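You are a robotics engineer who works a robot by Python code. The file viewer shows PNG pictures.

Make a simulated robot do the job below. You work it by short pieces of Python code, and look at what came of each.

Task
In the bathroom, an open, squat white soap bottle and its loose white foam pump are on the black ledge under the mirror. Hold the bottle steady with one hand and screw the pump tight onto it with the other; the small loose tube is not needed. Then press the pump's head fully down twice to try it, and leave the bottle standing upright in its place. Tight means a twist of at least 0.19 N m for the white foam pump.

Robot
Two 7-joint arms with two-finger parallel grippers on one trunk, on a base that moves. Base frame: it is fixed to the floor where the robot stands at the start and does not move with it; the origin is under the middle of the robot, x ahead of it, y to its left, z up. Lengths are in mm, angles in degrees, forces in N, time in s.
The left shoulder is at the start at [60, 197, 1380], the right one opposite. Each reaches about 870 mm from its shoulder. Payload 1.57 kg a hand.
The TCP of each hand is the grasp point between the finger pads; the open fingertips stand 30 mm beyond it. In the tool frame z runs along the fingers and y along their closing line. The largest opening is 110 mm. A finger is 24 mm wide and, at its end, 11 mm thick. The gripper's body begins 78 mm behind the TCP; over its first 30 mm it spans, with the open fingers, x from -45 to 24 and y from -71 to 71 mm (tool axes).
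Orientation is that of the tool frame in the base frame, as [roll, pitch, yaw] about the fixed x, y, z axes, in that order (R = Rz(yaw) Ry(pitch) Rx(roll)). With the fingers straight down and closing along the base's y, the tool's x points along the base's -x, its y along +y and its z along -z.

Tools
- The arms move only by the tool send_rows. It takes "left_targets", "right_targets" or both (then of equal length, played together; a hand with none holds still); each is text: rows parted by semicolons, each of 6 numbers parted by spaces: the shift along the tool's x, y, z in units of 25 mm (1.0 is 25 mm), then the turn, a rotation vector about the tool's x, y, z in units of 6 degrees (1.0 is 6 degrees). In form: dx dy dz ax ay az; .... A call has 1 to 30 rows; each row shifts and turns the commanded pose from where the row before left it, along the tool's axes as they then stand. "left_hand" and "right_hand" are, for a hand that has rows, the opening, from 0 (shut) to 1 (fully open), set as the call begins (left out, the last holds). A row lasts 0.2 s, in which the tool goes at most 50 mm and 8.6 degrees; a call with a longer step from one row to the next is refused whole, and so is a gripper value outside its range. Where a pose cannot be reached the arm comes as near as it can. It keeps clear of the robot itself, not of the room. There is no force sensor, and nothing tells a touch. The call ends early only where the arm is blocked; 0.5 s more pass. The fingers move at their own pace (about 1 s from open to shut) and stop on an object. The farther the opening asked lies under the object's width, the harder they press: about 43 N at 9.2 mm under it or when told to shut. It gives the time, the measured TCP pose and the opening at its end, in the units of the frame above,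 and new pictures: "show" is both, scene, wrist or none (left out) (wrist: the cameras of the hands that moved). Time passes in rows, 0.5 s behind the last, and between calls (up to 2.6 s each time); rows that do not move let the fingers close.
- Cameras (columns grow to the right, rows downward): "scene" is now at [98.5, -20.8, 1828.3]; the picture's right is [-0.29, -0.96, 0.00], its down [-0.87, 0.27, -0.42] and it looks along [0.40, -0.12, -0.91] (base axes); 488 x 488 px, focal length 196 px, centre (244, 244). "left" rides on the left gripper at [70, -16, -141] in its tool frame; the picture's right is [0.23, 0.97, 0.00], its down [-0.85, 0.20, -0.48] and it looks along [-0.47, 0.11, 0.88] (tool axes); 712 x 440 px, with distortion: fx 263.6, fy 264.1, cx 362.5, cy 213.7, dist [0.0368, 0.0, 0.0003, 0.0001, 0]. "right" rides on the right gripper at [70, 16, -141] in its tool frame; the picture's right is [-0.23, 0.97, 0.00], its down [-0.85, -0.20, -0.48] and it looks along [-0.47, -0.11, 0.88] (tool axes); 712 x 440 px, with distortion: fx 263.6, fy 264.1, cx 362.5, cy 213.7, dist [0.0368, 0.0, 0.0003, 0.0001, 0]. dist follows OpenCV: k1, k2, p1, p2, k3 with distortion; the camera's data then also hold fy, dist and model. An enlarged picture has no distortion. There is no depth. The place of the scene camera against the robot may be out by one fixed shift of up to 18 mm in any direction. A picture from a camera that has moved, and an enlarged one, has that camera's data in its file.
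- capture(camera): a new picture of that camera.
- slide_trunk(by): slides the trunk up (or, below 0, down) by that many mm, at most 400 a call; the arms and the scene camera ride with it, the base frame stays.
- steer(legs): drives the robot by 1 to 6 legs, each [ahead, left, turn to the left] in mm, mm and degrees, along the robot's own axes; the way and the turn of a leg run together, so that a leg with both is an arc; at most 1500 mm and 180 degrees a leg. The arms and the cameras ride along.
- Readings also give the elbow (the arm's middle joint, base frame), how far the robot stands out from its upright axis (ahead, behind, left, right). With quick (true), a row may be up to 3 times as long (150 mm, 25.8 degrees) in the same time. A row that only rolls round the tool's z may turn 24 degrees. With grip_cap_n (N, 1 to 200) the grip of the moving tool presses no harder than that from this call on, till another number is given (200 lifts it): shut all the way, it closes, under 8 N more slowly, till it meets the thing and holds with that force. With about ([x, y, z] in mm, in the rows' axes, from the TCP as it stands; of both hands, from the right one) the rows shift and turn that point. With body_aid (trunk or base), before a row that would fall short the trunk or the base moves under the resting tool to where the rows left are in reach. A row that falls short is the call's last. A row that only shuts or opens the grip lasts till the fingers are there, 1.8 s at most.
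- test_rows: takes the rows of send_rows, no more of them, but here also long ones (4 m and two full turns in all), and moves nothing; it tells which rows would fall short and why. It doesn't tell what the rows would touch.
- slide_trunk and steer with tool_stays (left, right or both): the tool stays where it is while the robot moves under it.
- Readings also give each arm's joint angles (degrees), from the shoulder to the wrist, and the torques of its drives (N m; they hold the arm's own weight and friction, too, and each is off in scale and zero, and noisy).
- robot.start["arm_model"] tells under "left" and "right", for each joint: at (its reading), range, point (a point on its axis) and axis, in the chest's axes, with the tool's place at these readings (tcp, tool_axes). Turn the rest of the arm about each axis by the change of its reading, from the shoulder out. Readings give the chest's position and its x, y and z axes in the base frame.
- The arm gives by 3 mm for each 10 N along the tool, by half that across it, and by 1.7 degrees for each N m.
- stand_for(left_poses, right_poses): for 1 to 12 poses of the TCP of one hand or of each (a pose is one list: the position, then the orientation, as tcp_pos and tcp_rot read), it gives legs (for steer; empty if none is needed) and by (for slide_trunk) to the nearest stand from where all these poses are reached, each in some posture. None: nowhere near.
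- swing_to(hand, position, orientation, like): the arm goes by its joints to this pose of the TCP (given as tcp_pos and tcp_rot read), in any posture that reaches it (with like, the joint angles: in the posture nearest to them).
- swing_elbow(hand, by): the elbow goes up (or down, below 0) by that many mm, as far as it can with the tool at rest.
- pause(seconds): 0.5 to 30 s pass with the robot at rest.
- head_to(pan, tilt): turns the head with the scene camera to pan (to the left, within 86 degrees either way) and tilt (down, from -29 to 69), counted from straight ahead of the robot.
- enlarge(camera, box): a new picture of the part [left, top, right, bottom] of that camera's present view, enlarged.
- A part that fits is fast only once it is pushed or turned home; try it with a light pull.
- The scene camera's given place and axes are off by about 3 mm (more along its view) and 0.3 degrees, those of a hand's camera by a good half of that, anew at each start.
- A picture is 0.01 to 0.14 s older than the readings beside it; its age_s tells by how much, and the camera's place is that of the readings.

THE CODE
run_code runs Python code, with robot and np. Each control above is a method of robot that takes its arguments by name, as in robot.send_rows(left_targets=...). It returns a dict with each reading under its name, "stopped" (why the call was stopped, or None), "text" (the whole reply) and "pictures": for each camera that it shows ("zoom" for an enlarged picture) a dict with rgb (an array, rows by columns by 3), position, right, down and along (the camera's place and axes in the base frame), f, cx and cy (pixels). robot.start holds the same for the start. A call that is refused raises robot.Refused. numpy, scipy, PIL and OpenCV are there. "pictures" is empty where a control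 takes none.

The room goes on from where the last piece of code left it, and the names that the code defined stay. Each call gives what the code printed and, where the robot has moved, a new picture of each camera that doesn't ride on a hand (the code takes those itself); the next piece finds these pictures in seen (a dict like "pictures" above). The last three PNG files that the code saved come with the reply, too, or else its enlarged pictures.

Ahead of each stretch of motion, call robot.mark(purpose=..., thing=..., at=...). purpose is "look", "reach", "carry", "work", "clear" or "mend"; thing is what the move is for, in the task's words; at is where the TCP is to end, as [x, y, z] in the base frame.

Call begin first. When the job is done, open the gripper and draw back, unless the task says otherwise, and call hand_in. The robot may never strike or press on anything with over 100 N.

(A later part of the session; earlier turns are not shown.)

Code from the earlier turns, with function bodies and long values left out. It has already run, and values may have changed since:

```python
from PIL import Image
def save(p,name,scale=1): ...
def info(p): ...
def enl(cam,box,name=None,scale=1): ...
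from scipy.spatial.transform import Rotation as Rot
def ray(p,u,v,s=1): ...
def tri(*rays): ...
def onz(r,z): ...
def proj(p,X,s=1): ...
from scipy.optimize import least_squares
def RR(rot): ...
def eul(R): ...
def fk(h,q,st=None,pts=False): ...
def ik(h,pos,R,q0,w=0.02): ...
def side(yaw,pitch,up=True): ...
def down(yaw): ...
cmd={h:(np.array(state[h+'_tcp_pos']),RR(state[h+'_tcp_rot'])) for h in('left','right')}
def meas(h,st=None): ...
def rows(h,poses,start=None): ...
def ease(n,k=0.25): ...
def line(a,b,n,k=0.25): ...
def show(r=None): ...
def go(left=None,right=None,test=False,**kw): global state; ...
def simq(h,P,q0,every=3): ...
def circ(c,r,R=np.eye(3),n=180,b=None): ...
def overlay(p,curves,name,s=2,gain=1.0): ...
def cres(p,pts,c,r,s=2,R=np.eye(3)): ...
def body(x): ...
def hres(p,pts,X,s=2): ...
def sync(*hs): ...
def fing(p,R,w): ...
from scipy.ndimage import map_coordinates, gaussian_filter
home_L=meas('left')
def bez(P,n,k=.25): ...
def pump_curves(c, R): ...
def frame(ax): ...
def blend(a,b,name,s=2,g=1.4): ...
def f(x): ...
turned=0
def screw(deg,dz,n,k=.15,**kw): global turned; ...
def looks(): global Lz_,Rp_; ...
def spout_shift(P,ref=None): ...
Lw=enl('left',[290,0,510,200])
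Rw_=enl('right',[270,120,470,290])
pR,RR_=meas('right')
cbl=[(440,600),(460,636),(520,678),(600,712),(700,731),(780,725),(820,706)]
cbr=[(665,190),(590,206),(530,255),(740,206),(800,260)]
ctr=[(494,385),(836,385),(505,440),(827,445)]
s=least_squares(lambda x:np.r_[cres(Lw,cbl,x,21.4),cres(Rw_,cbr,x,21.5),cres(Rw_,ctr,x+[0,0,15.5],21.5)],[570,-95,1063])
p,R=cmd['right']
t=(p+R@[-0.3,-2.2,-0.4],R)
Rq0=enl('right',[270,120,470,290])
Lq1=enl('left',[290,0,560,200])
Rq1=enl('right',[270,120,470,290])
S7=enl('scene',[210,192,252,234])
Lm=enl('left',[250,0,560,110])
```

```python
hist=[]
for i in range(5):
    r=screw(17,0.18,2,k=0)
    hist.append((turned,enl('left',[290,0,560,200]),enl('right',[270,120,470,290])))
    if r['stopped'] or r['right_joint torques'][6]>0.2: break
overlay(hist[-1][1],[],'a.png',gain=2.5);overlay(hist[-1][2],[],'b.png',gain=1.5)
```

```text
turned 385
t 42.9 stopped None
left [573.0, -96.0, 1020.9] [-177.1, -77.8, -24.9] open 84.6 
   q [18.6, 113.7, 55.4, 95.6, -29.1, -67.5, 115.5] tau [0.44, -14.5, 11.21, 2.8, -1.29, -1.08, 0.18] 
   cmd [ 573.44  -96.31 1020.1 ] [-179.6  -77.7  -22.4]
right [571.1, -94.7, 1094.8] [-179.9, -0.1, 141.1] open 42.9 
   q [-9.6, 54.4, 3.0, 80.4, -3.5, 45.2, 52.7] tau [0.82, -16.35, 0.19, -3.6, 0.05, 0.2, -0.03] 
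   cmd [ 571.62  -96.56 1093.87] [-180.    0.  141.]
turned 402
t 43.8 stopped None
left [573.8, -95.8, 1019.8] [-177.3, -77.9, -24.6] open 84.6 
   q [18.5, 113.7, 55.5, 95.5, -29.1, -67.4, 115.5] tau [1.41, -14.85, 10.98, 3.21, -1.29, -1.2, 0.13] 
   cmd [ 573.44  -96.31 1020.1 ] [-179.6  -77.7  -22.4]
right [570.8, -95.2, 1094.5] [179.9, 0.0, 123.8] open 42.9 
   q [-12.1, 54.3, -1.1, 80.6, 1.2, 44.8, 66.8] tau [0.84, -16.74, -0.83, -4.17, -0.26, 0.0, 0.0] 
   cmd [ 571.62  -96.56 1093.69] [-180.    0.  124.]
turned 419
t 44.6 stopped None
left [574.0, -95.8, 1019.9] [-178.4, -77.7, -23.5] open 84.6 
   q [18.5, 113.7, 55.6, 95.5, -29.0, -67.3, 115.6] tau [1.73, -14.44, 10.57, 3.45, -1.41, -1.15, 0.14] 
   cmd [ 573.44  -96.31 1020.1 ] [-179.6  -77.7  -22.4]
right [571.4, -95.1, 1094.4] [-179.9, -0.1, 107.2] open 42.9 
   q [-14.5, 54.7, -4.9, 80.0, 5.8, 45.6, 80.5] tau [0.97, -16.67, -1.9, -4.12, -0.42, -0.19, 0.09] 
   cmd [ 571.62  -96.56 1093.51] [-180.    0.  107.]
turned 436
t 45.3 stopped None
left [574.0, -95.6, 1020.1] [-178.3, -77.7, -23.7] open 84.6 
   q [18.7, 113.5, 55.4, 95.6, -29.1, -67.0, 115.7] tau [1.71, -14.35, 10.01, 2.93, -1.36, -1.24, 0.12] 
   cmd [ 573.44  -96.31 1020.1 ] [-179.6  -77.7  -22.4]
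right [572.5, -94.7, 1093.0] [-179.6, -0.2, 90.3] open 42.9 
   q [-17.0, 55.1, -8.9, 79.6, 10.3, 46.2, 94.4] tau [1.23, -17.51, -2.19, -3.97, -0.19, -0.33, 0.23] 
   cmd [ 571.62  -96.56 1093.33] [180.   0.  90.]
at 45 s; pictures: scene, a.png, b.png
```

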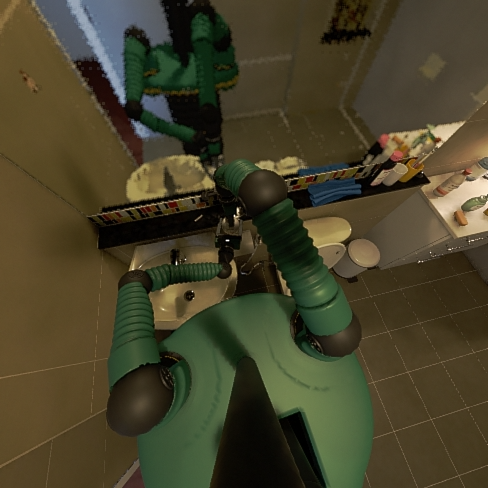

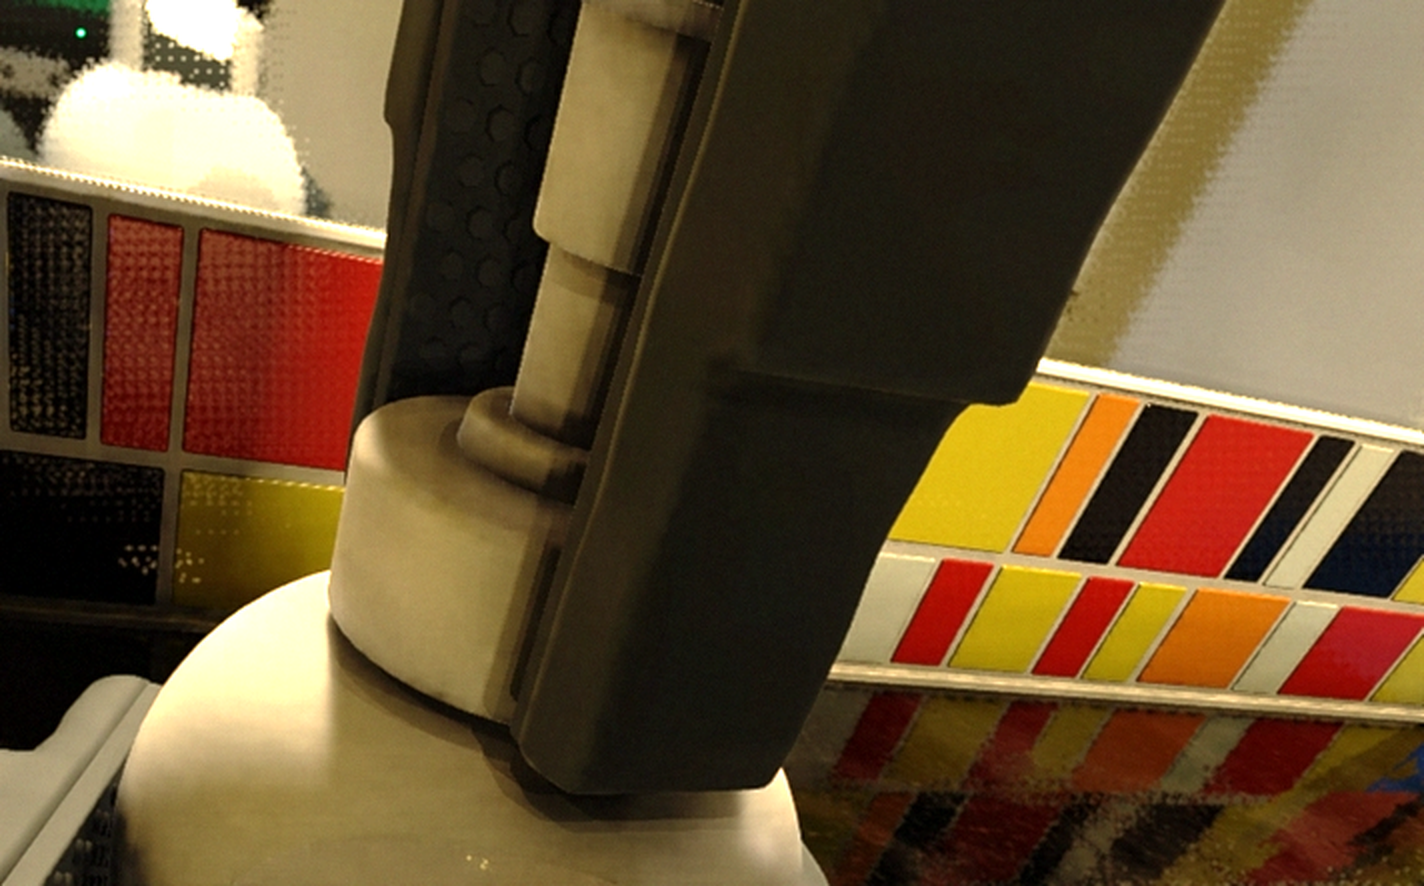

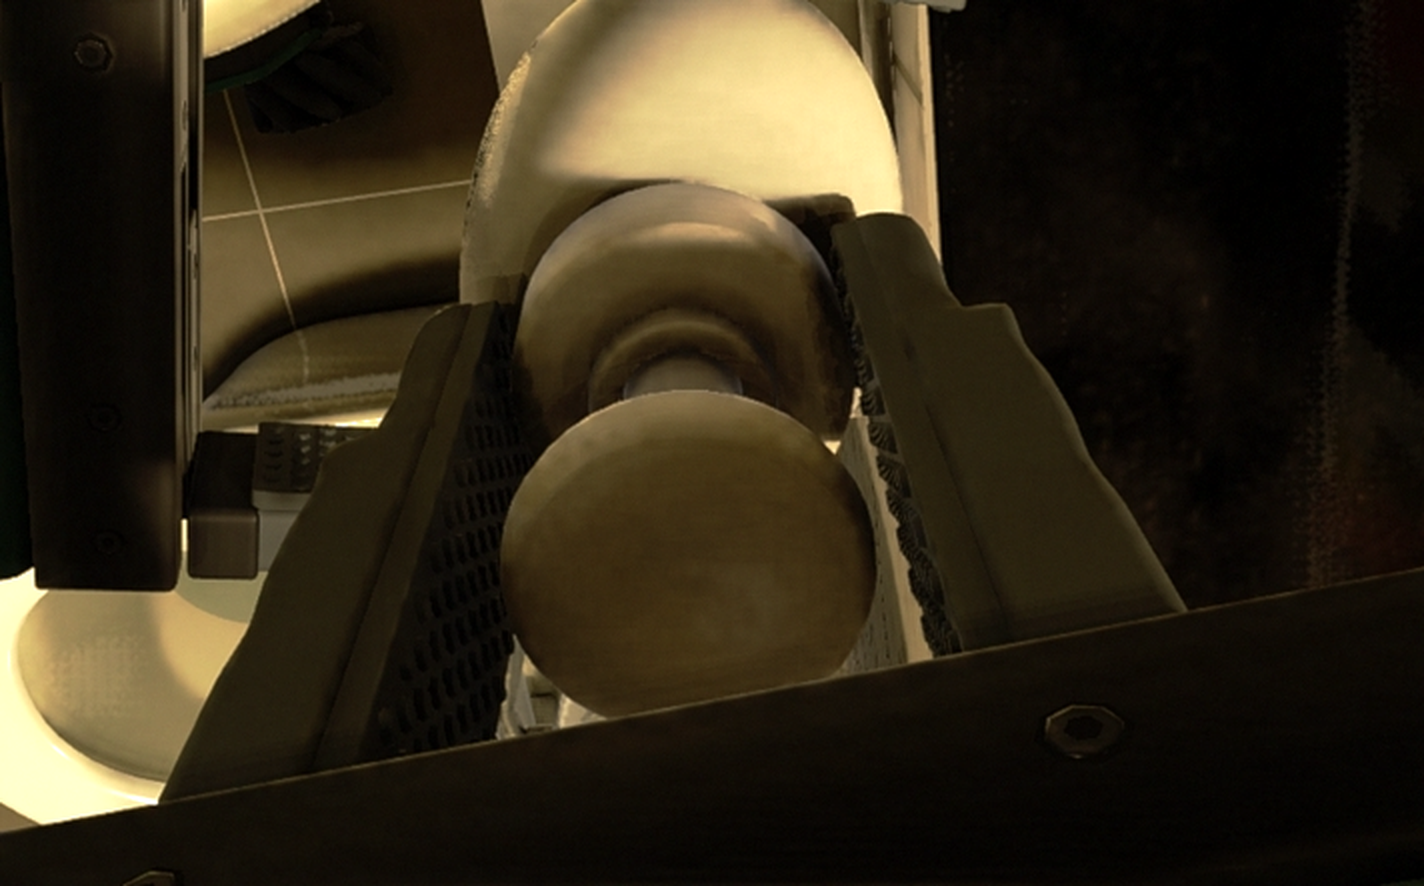

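```python
def taus(n=10):
    T=[];TL=[]
    for i in range(n):
        r=robot.capture(camera='right')
        if 'right_joint torques' not in r: print(r.keys());return
        T.append(r['right_joint torques']);TL.append(r['left_joint torques'])
    print('right',np.mean(T,0),'sd',np.std(T,0),'\nleft',np.mean(TL,0),r['time'])
taus()
S8=enl('scene',[210,192,256,238]);overlay(S8,[],'a.png',gain=1.8)
```

```text
dict_keys(['stopped', 'text', 'taken', 'pictures'])
at 45 s; pictures: a.png
```

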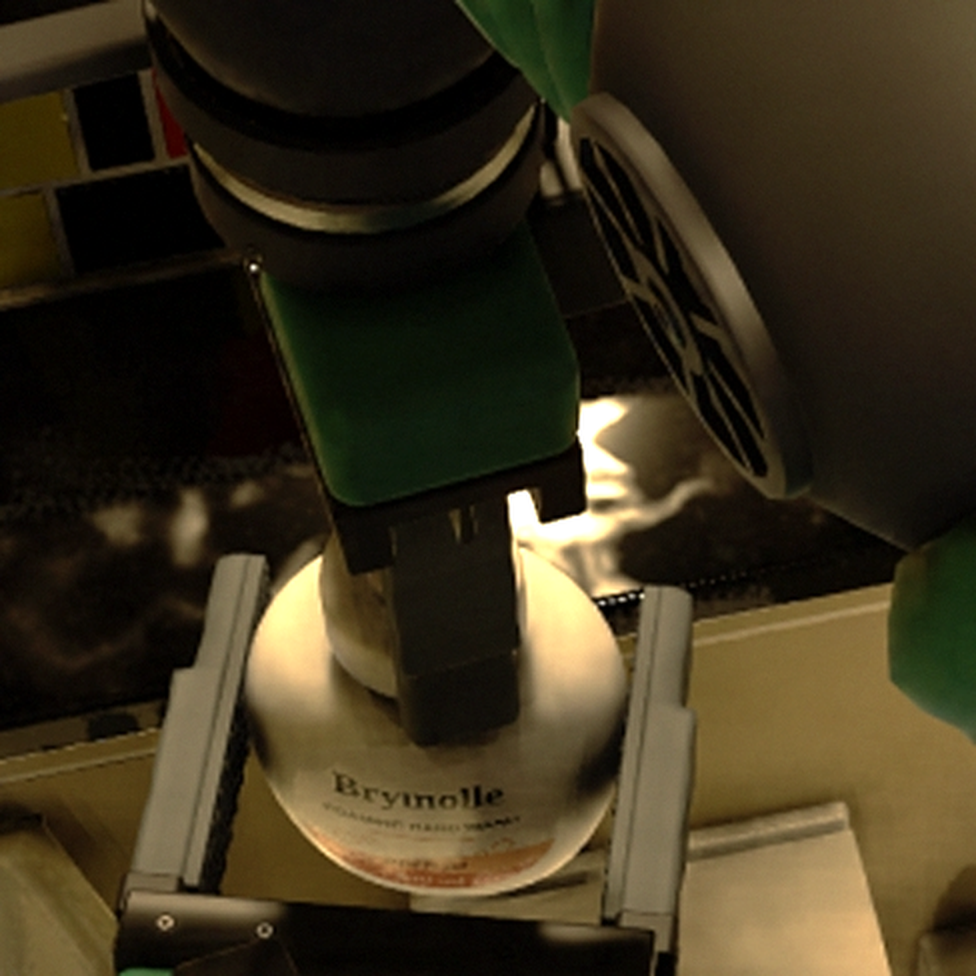

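```python
for i in range(4):
    r=screw(7,0.06,1,k=0)
    hist.append((turned,enl('left',[290,0,560,200]),enl('right',[270,120,470,290])))
    if r['stopped'] or r['right_joint torques'][6]>0.38: break
overlay(hist[-1][1],[],'a.png',gain=2.5);overlay(hist[-1][2],[],'b.png',gain=1.5)
```

```text
turned 443
t 45.8 stopped None
left [573.9, -95.5, 1020.0] [-177.7, -77.9, -24.6] open 84.6 
   q [18.7, 113.5, 55.3, 95.6, -29.4, -66.9, 115.8] tau [1.47, -14.37, 9.94, 3.21, -1.23, -1.17, 0.21] 
   cmd [ 573.44  -96.31 1020.1 ] [-179.6  -77.7  -22.4]
right [572.1, -94.6, 1092.8] [-179.9, -0.2, 83.7] open 42.9 
   q [-17.9, 55.0, -10.3, 80.3, 12.1, 45.7, 99.8] tau [1.7, -17.52, -1.7, -4.05, 0.0, -0.5, 0.36] 
   cmd [ 571.62  -96.56 1093.27] [180.   0.  83.]
turned 450
t 46.3 stopped None
left [573.8, -95.7, 1019.9] [-178.6, -77.8, -24.0] open 84.6 
   q [18.8, 113.5, 55.3, 95.6, -29.4, -66.7, 115.9] tau [1.16, -14.02, 10.16, 2.13, -1.09, -1.55, 0.11] 
   cmd [ 573.44  -96.31 1020.1 ] [-179.6  -77.7  -22.4]
right [572.0, -94.6, 1092.7] [-179.9, 0.0, 76.5] open 42.9 
   q [-19.2, 55.1, -12.1, 80.4, 13.9, 45.8, 105.9] tau [2.12, -17.47, -2.63, -3.6, -0.17, -0.35, 0.4] 
   cmd [ 571.62  -96.56 1093.21] [180.   0.  76.]
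at 46 s; pictures: scene, a.png, b.png
```

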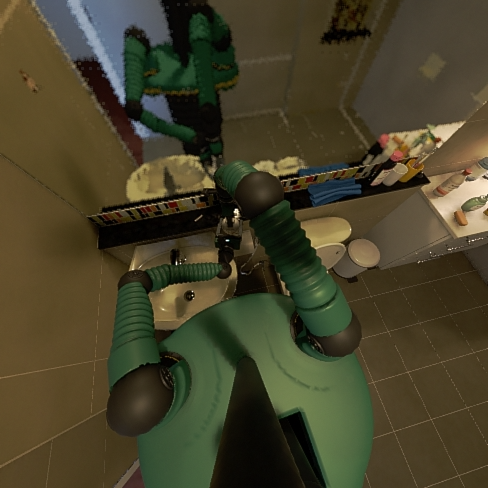

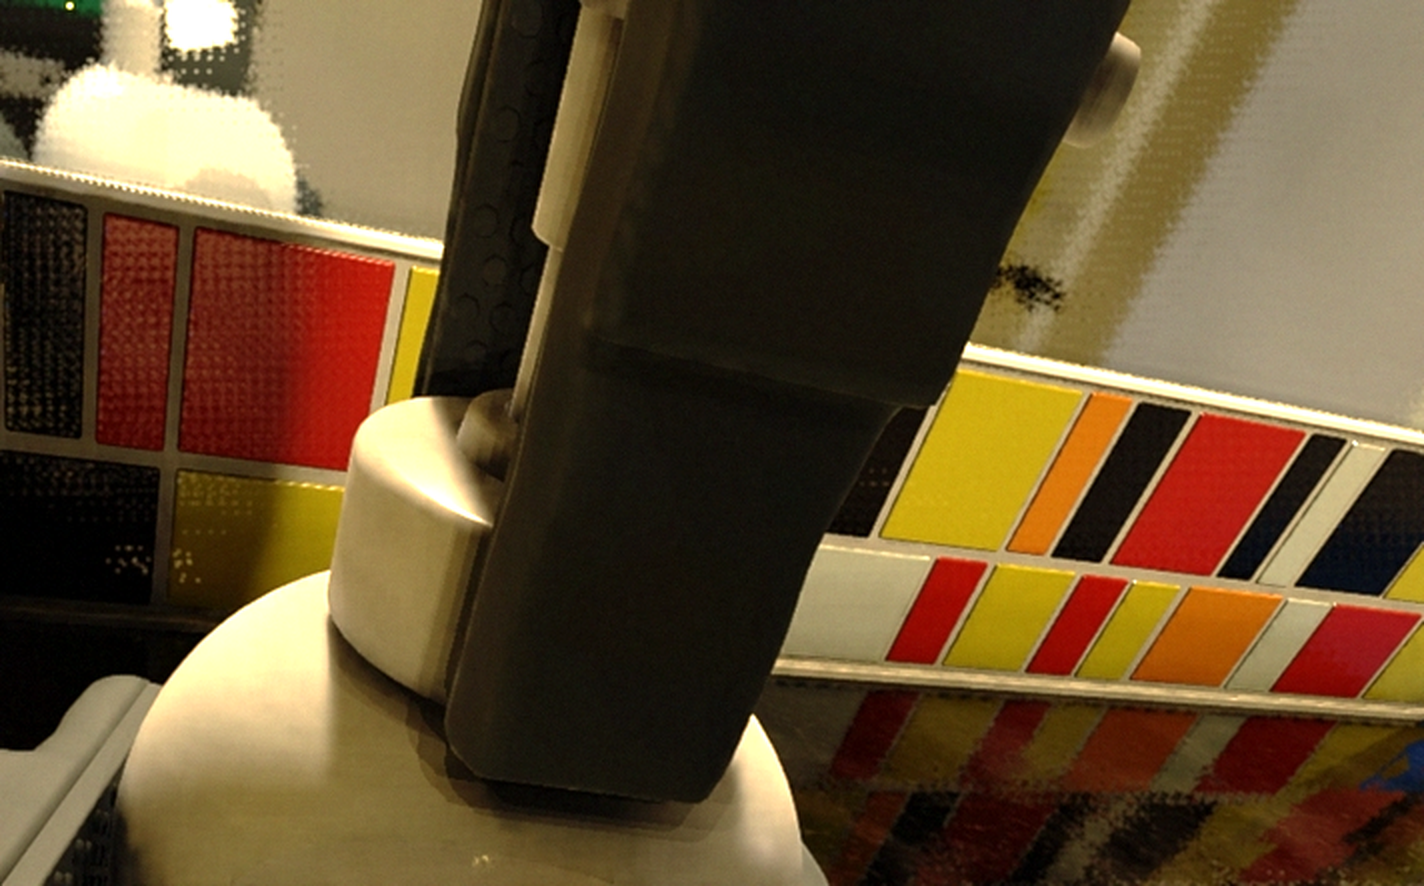

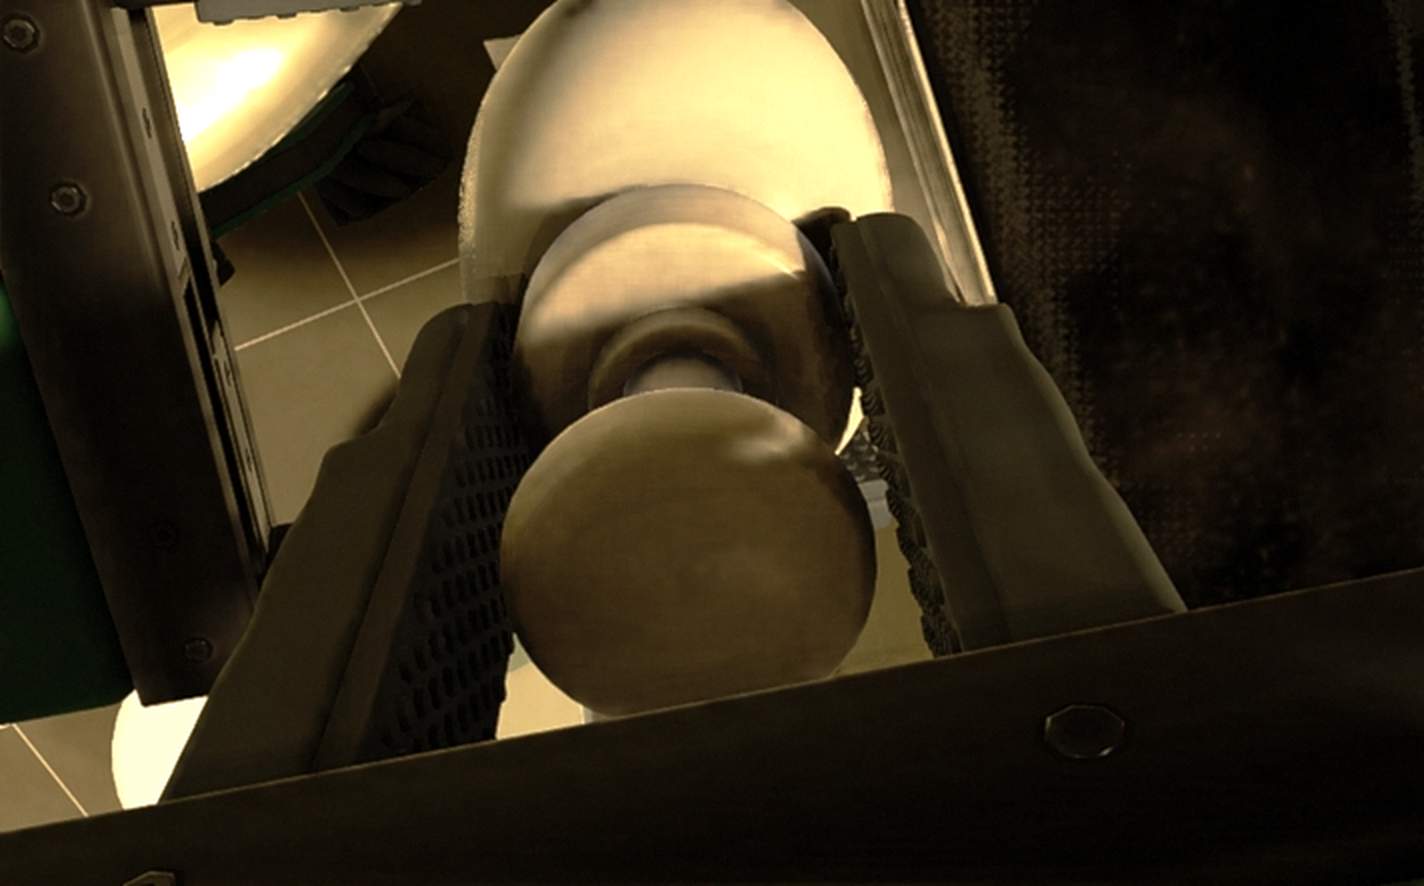

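```python
r=robot.pause(seconds=0.5);state=r;show()
ims=[]
for t,Lh,Rh in hist[-4:]:
    a=Rh['rgb'][190:365,245:445].astype(float).mean(2);hp=gaussian_filter(a,1.5)/(gaussian_filter(a,12)+1)
    ims.append(np.clip((hp-1)*1500+128,0,255))
Image.fromarray(np.concatenate(ims,1).astype('uint8')).resize((1600,350),Image.LANCZOS).save('a.png')
Lg=enl('left',[340,110,440,190]);overlay(Lg,[],'b.png',gain=2.5)
```

```text
t 46.8 stopped None
left [573.8, -95.8, 1019.9] [-178.3, -77.8, -24.1] open 84.6 
   q [18.7, 113.5, 55.3, 95.6, -29.4, -66.8, 115.9] tau [1.62, -14.1, 10.36, 2.48, -1.11, -1.48, 0.12] 
   cmd [ 573.44  -96.31 1020.1 ] [-179.6  -77.7  -22.4]
right [572.0, -94.7, 1092.7] [-180.0, 0.0, 76.6] open 42.9 
   q [-19.1, 55.1, -12.0, 80.5, 13.9, 45.7, 105.8] tau [1.61, -17.14, -2.32, -3.6, -0.22, -0.15, 0.34] 
   cmd [ 571.62  -96.56 1093.21] [180.   0.  76.]
at 47 s; pictures: scene, a.png, b.png
```

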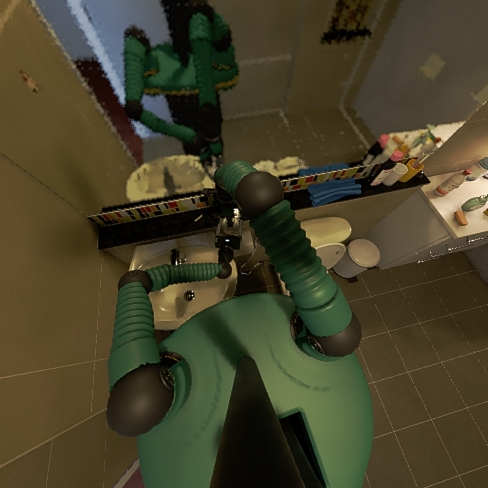

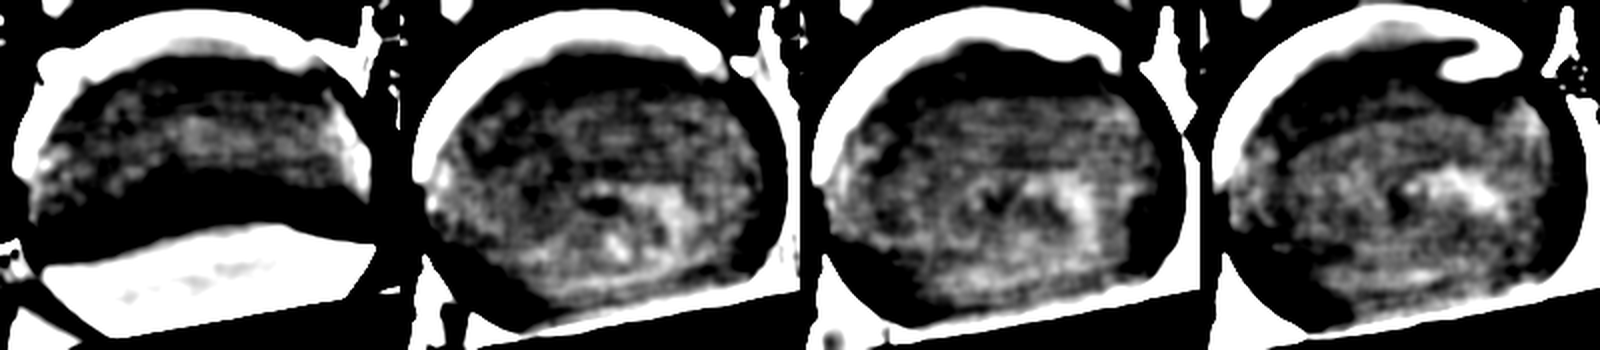

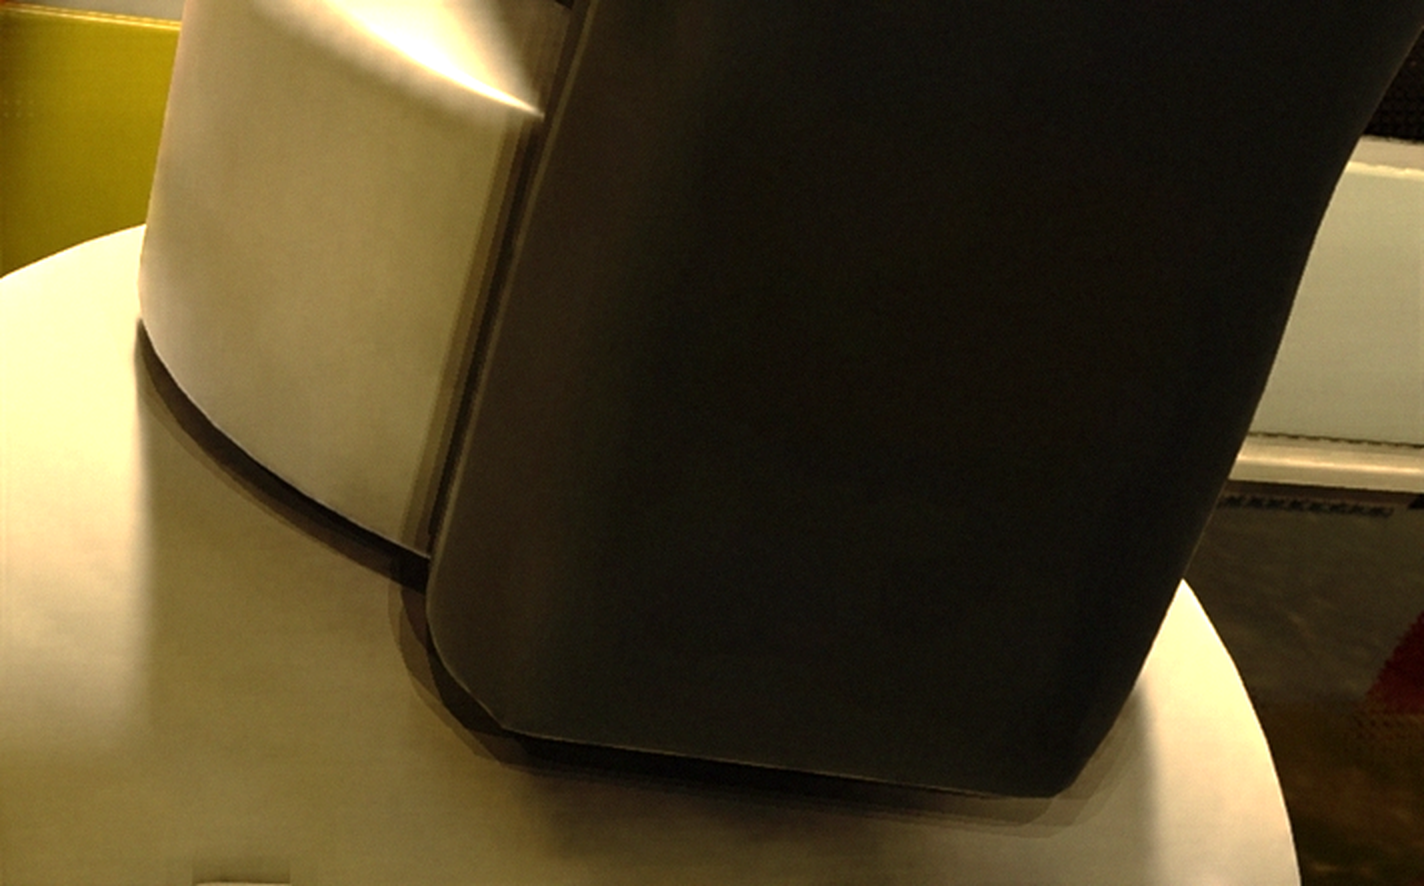

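```python
p,R=cmd['right'];top=p+[0,0,80]
P=[(p,R)]+[(p+np.array([0,0,80.])*s,R@Rot.from_euler('z',-50*s,degrees=True).as_matrix()) for s in ease(8,.25)]
robot.mark(purpose='clear',thing='foam pump collar',at=top.round(1).tolist())
r=go(None,P,right_hand=0.8);show()
Lh0=enl('left',[290,0,560,200]);overlay(Lh0,[],'a.png',gain=2.2)
Rh0=enl('right',[270,100,470,270]);overlay(Rh0,[],'b.png',gain=1.3)
```

```text
t 49.5 stopped None
left [573.7, -95.4, 1020.3] [-179.7, -77.8, -22.2] open 84.6 
   q [18.7, 113.7, 55.6, 95.7, -29.1, -67.3, 115.8] tau [0.15, -13.39, 9.27, 3.29, -1.2, -0.62, 0.0] 
   cmd [ 573.44  -96.31 1020.1 ] [-179.6  -77.7  -22.4]
right [570.1, -95.1, 1173.4] [179.9, 0.0, 126.0] open 88.0 
   q [-12.7, 45.3, -2.1, 81.1, 2.0, 53.4, 64.1] tau [-0.19, -16.7, -0.23, -5.07, 0.08, 0.02, 0.07] 
   cmd [ 571.62  -96.56 1173.21] [180.   0. 126.]
at 50 s; pictures: scene, a.png, b.png
```

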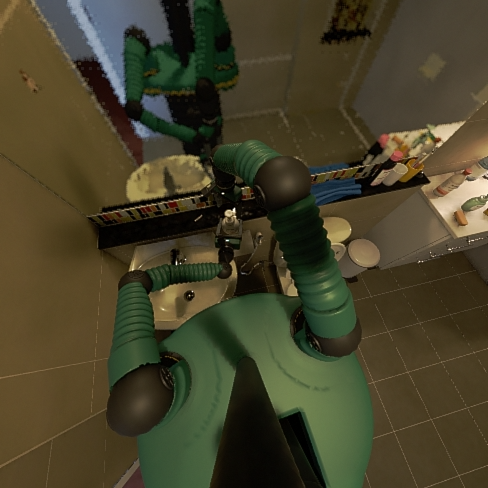

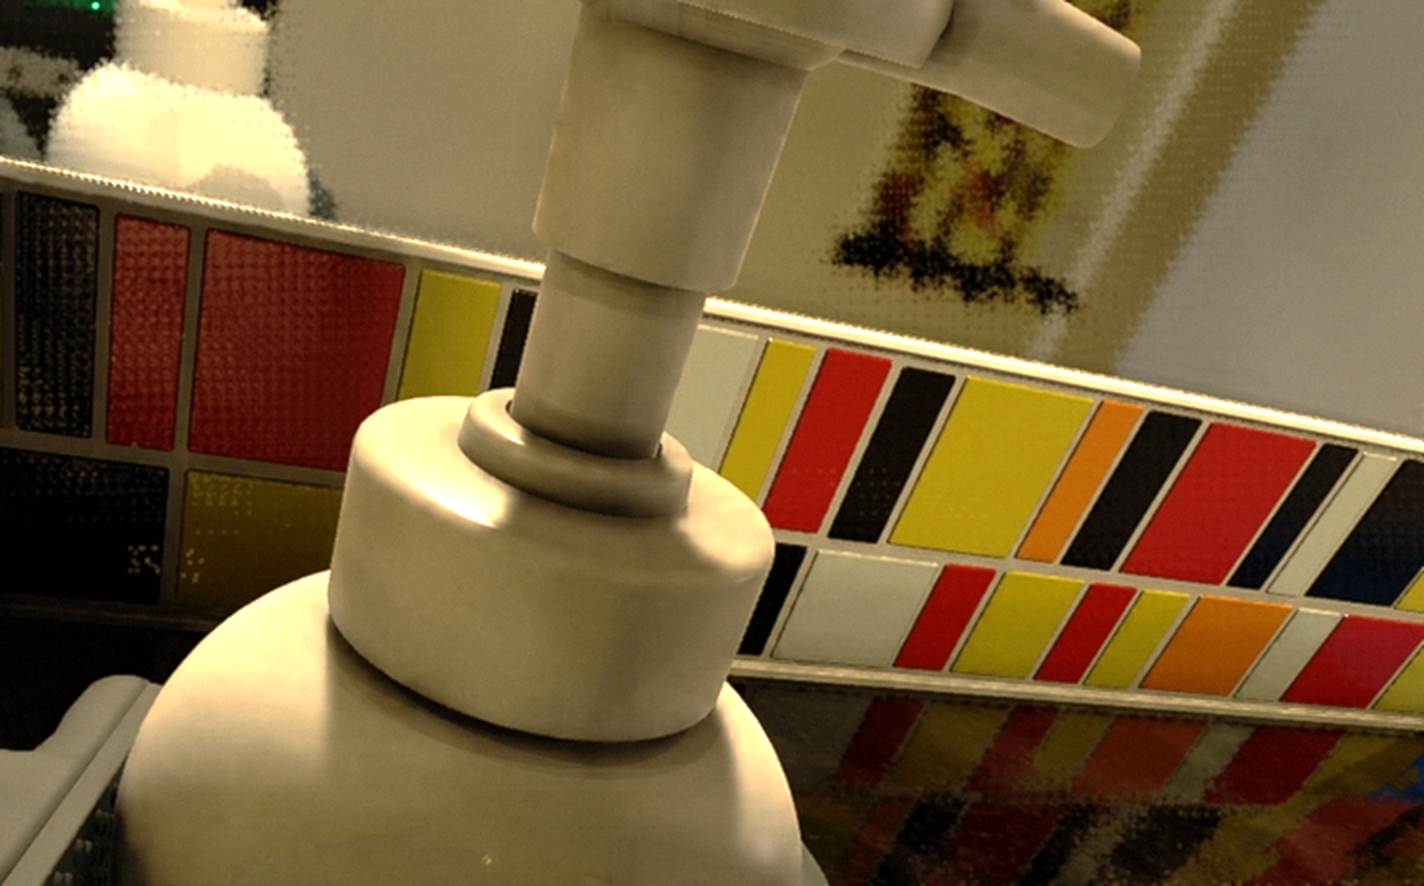

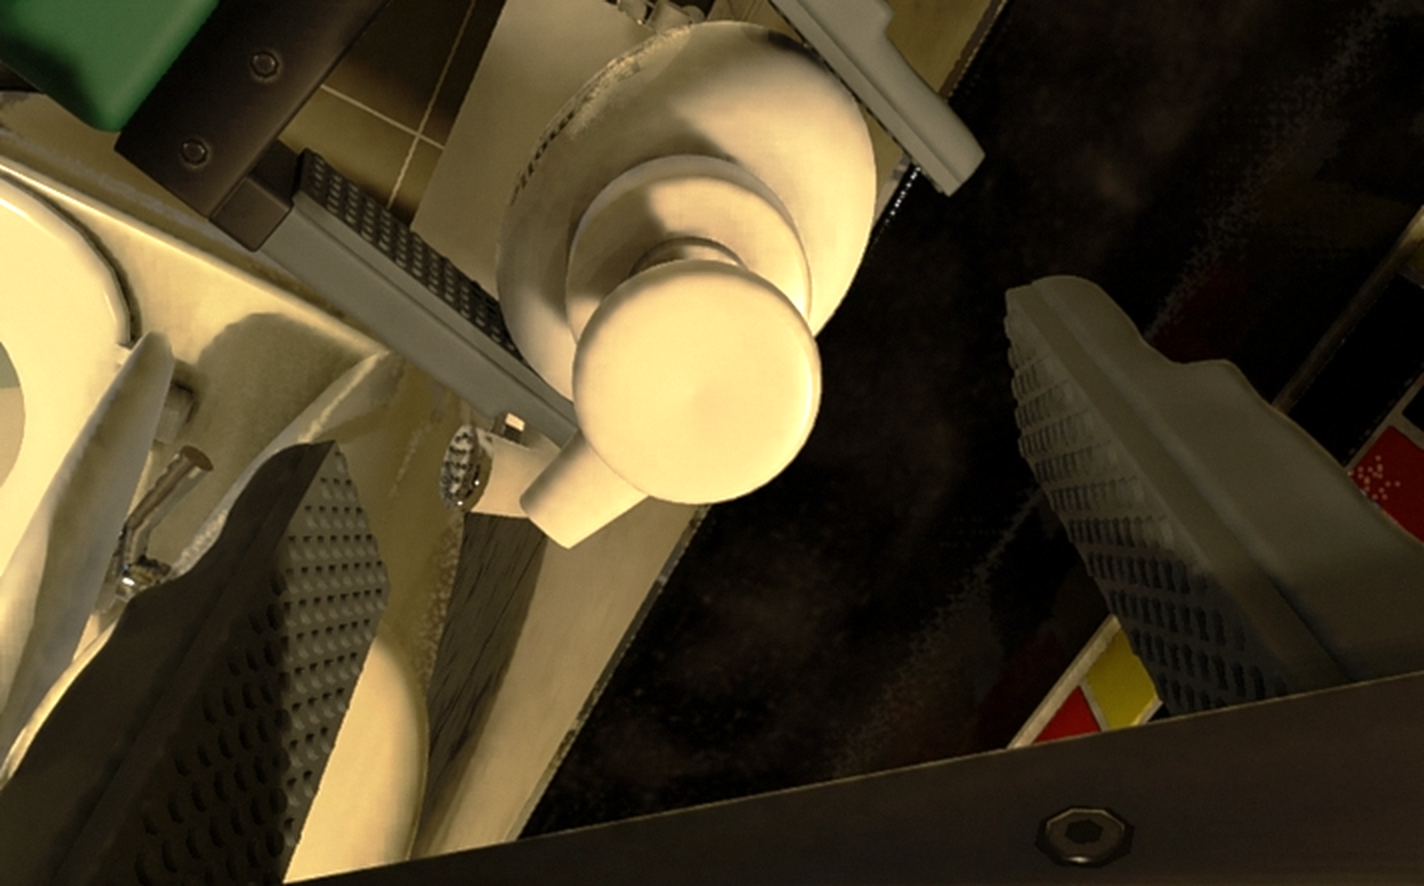

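```python
hp=[(573,385),(600,300),(697,260),(790,300),(822,385),(785,470),(697,503),(610,470)]
cbl=[(328,600),(350,642),(410,686),(500,725),(600,742),(680,731),(715,708)]
cbr=[(690,156),(620,176),(575,225),(750,175)]
s=least_squares(lambda x:np.r_[cres(Lh0,cbl,x,21.4),cres(Rh0,cbr,x,21.4)],[570,-95,1063]);print('collar',s.x,s.fun);col=s.x
s=least_squares(lambda x:cres(Rh0,hp,[*x[:2],col[2]+60],x[2]),[570,-95,18]);print('head',s.x,s.fun)
head=np.array([*s.x[:2],col[2]+63.5])
print('spout dir',onz(ray(Rh0,545,525,2),col[2]+58)-head)
p0,RLc=cmd['left'];p1=home_L[0]+[0,0,-0.3];dL=p1-p0;print(dL)
N=14
PL=[(q,RLc) for q in bez([p0,p0+[40,0,4],p1+[0,0,22],p1],N,.35)]
pr,Rr=cmd['right'];pm_=meas('right')[0]
tgt=head+dL+[0,0,30+9]+(pr-pm_)*0.5
print(tgt)
ang=np.r_[ease(8,.2)*50,np.full(N-8,50)]
pos=bez([pr,pr+[30,2,2],tgt+[-10,0,10],tgt],N,.35)
PR=[(q,Rr@Rot.from_euler('z',-a_,degrees=True).as_matrix()) for q,a_ in zip(pos,ang)]
for (q,R),(l,_) in zip(PR,PL):
    corners=np.array([[x,y,-78] for x in(-45,24) for y in(-71,71)])@R.T+q
    print(q,'max x',corners[:,0].max().round(),'tip over head',(q[2]-30-(head[2]+l[2]-p0[2])).round(1),l)
go(PL,PR,test=True);
```

```text
collar [ 570.78  -94.25 1062.85] [-0.96 -0.41 -1.9  -0.24  0.38  1.25  5.96  4.64 -2.57 -4.75  9.57]
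head [573.3  -92.17  18.53] [-3.15  2.72  0.67 -0.95 -1.69  1.84  0.91 -0.14]
spout dir [-12.43 -30.6   -5.5 ]
[85.06  7.61 -8.3 ]
[ 659.13  -85.3  1156.96]
[ 573.8   -96.41 1173.34] max x 657.0 tip over head 16.8 [ 575.66  -96.3  1020.33]
[ 577.58  -96.09 1173.47] max x 659.0 tip over head 16.5 [ 579.51  -96.25 1020.74]
[ 582.96  -95.57 1173.5 ] max x 661.0 tip over head 15.9 [ 584.98  -96.11 1021.37]
[ 589.91  -94.79 1173.31] max x 664.0 tip over head 14.8 [ 592.07  -95.82 1022.21]
[ 598.44  -93.71 1172.77] max x 666.0 tip over head 13.3 [ 600.78  -95.32 1023.26]
[ 607.56  -92.45 1171.87] max x 669.0 tip over head 11.3 [ 610.13  -94.61 1024.3 ]
[ 616.63  -91.12 1170.63] max x 670.0 tip over head 9.2 [ 619.49  -93.75 1025.16]
[ 625.64  -89.76 1169.06] max x 675.0 tip over head 7.1 [ 628.86  -92.75 1025.66]
[ 634.58  -88.39 1167.11] max x 684.0 tip over head 5.3 [ 638.23  -91.62 1025.52]
[ 642.8   -87.16 1164.86] max x 693.0 tip over head 4.3 [ 646.83  -90.46 1024.28]
[ 649.35  -86.24 1162.57] max x 699.0 tip over head 4.7 [ 653.35  -89.51 1021.59]
[ 654.23  -85.64 1160.35] max x 704.0 tip over head 6.4 [ 657.1   -88.93 1017.67]
[ 657.46  -85.36 1158.37] max x 707.0 tip over head 8.1 [ 658.33  -88.73 1014.03]
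[ 659.13  -85.3  1156.96] max x 709.0 tip over head 8.9 [ 658.5  -88.7 1011.8]
left 14 rows, max step [9.4 0. ]
right 14 rows, max step [9.3 7.4]
every row is in reach
at 50 s; pictures: scene
```

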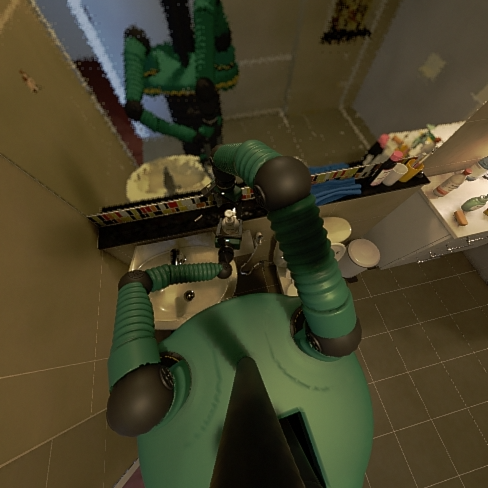

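```python
tgt=np.array([658.5,-86.5,head[2]+dL[2]+30+10])
o0=pr-p0;o1=tgt-p1
PR=[(l+o0+(o1-o0)*s_,R) for (l,_),(q,R),s_ in zip(PL,PR,ease(N,.35))]
robot.mark(purpose='carry',thing='soap bottle back to its place on the ledge',at=p1.round(1).tolist())
r=go(PL,PR,right_hand=0.0,grip_cap_n=32);show()
Lh1=enl('left',[290,0,560,200]);overlay(Lh1,[],'a.png',gain=2.2)
Rh1=enl('right',[270,100,470,270]);overlay(Rh1,[],'b.png',gain=1.3)
S9=enl('scene',[200,180,256,236]);overlay(S9,[],'c.png',gain=1.5)
```

```text
t 52.9 stopped None
left [657.6, -89.5, 1013.3] [-178.9, -77.9, -23.1] open 84.6 
   q [14.4, 112.8, 59.5, 77.8, -29.4, -53.1, 121.6] tau [0.07, -14.19, 7.05, 2.34, -0.4, -0.27, 0.04] 
   cmd [ 658.5  -88.7 1011.8] [-179.6  -77.7  -22.4]
right [658.8, -83.6, 1156.9] [179.8, 0.2, 176.2] open 0.0 
   q [-7.8, 67.0, 8.1, 42.2, -7.7, 70.7, 17.3] tau [0.3, -20.82, 0.83, -5.58, -0.02, -0.05, 0.03] 
   cmd [ 658.5   -86.5  1158.05] [-180.    0.  176.]
at 53 s; pictures: scene, a.png, b.png, c.png
```

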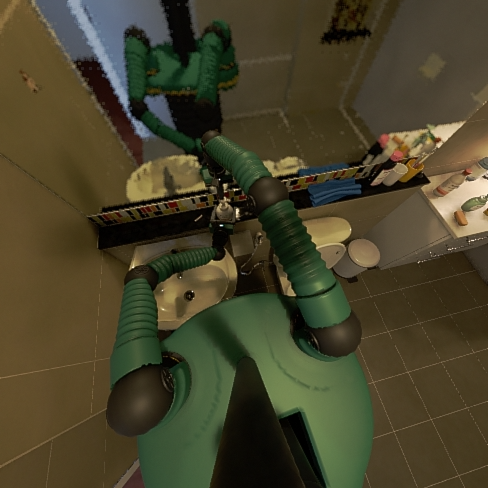

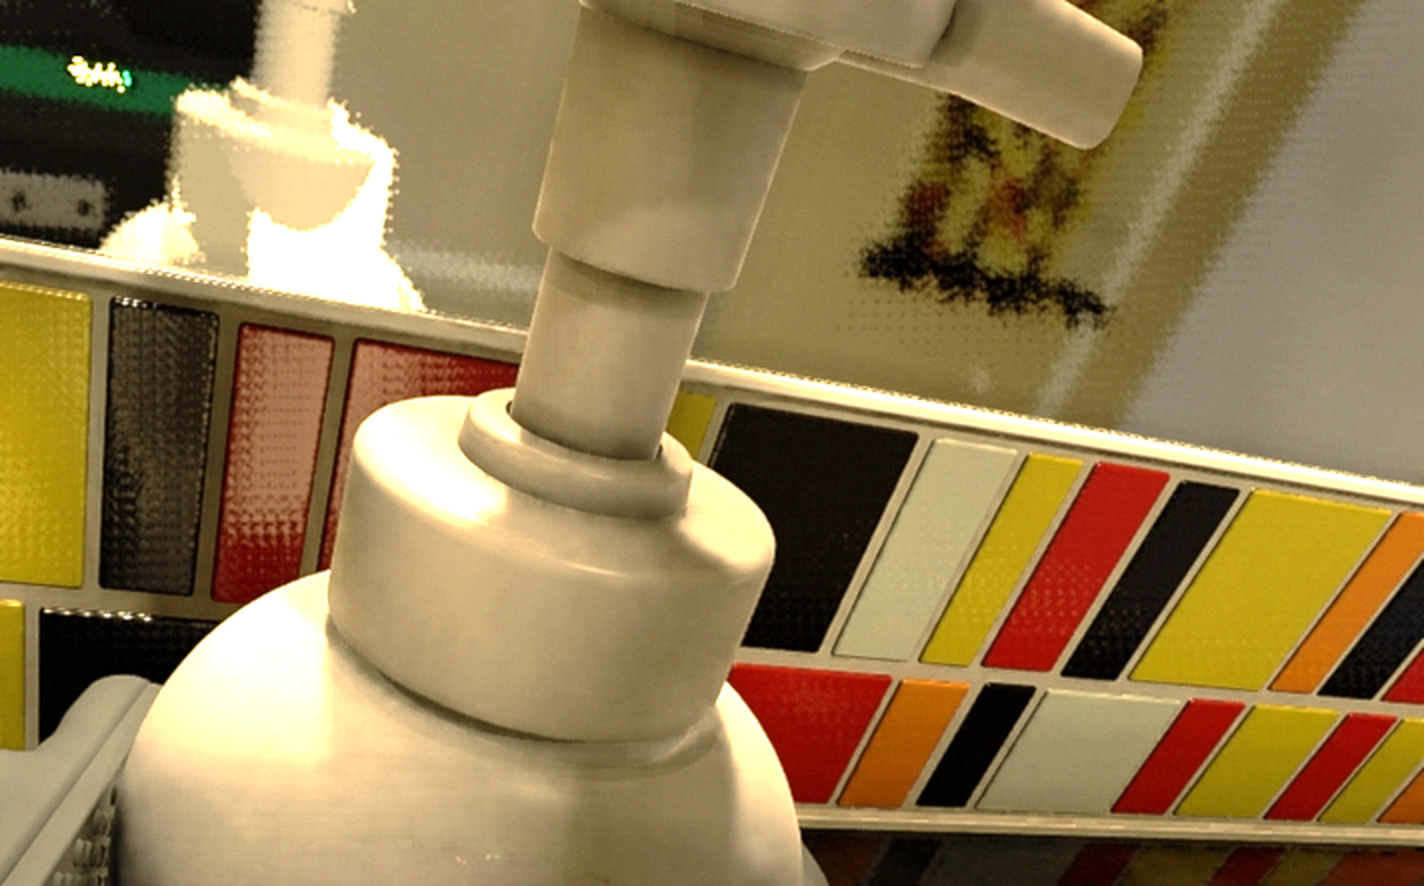

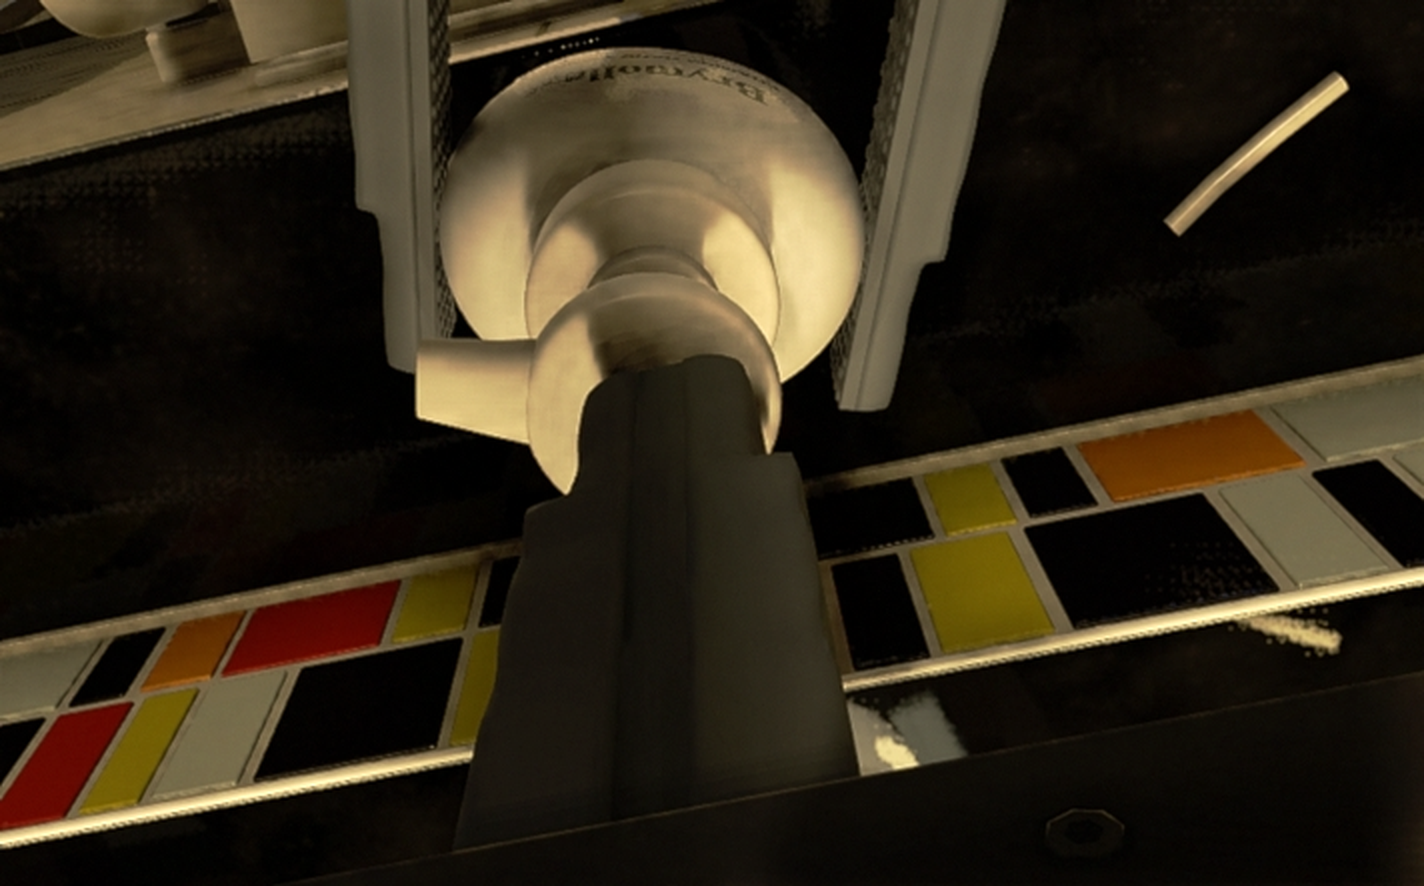

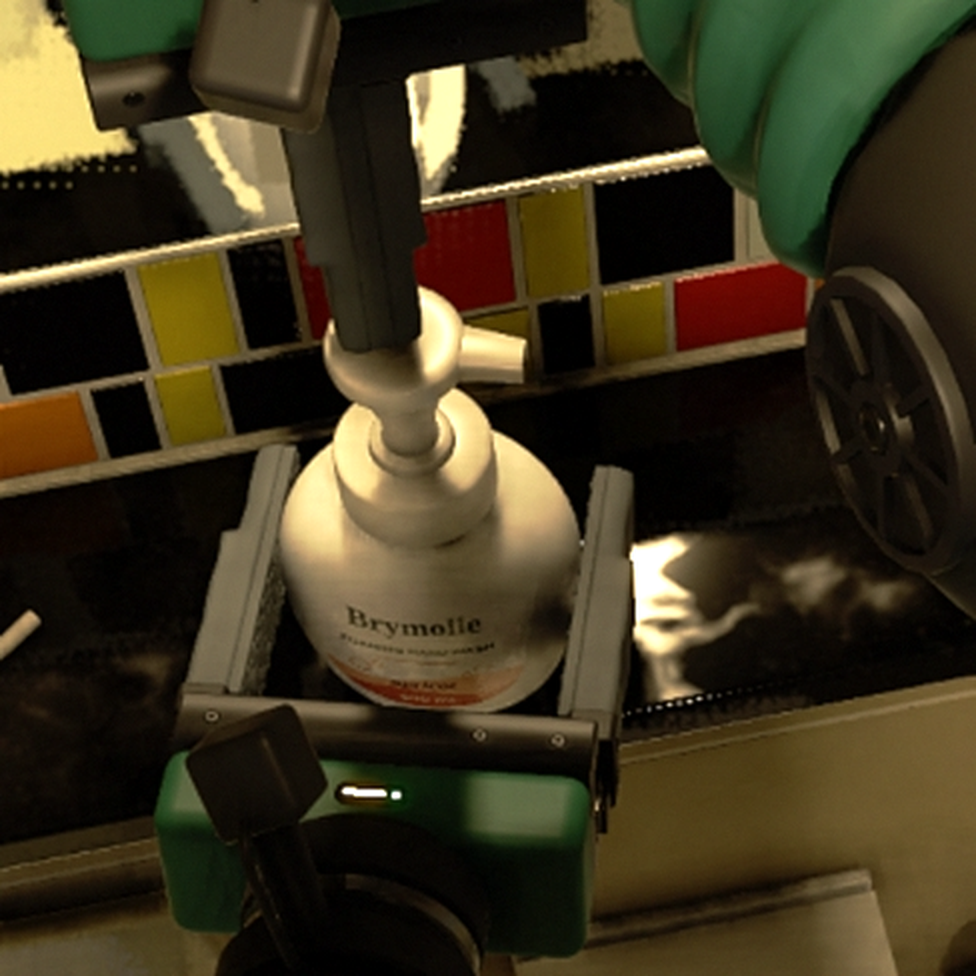

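```python
pR,RR_=meas('right')
hp=[(527,395),(562,312),(655,272),(745,305),(782,395),(565,492)]
cbl=[(328,600),(350,642),(410,686),(500,725),(600,742),(680,731),(715,708)]
cbr=[(655,159),(590,176),(545,222),(720,178)]
s=least_squares(lambda x:np.r_[cres(Lh1,cbl,x,21.4),cres(Rh1,cbr,x,21.4)],[657,-88,1055]);print('collar',s.x,s.fun);col=s.x
s=least_squares(lambda x:cres(Rh1,hp,[*x[:2],col[2]+60],x[2]),[657,-88,18]);print('head',s.x,s.fun)
head=np.array([*s.x[:2],col[2]+63.5]);hT=RR_.T@(head-pR);print('head top in tool',hT)
# stem travel: skirt foot and guide ring top, from the left view
sk=least_squares(lambda x:cres(Lh1,[(533,230),(560,252),(630,276),(700,291),(735,290)],[col[0],col[1],x[0]],x[1]),[1091,9.5]).x
rg=least_squares(lambda x:cres(Lh1,[(512,412),(545,436),(600,456),(640,459),(660,455)],[col[0],col[1],x[0]],x[1]),[1076,7.5]).x
print(sk,rg,sk[0]-rg[0])
```

```text
collar [ 654.21  -88.68 1056.16] [-3.16 -1.05 -1.49  0.76  1.39  1.23  3.96  0.24 -5.57 -8.6   7.06]
head [654.83 -86.13  18.23] [-3.08 -1.48  1.98  2.59 -3.53  3.83]
head top in tool [ 3.92 -2.92 37.22]
[1091.86    9.27] [1077.47    7.86] 14.3845206477165
at 53 s; pictures: none, as the robot has not moved
```

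```python
p,R=cmd['right'];up=p+R@[3.3,-3.4,0];up[2]=p[2]
dn=up+[0,0,-28]
P=[(q,R) for q in bez([p,up+[0,0,-2],up+[0,0,-5],dn],7,.3)]
P=[(up+[0,0,-2.5],R)]+line((up+[0,0,-2.5],R),(dn,R),6,.3)
robot.mark(purpose='work',thing="foam pump's head, first press",at=dn.round(1).tolist())
r=go(None,P);show()
Lp1=enl('left',[290,0,560,200]);overlay(Lp1,[],'a.png',gain=2.2)
```

```text
t 54.7 stopped None
left [657.3, -89.5, 1013.2] [-177.7, -77.7, -24.2] open 84.6 
   q [14.3, 112.8, 59.5, 77.4, -29.3, -52.7, 121.6] tau [-0.34, -14.71, 8.03, 2.62, -0.59, -0.37, 0.13] 
   cmd [ 658.5  -88.7 1011.8] [-179.6  -77.7  -22.4]
right [653.5, -88.2, 1137.4] [179.8, 0.3, 176.2] open 0.0 
   q [-7.5, 67.8, 7.9, 44.7, -7.8, 67.5, 17.2] tau [-0.04, -12.77, 0.54, -2.8, 0.09, -0.61, 0.01] 
   cmd [ 654.97  -89.66 1130.05] [-180.    0.  176.]
at 55 s; pictures: scene, a.png
```

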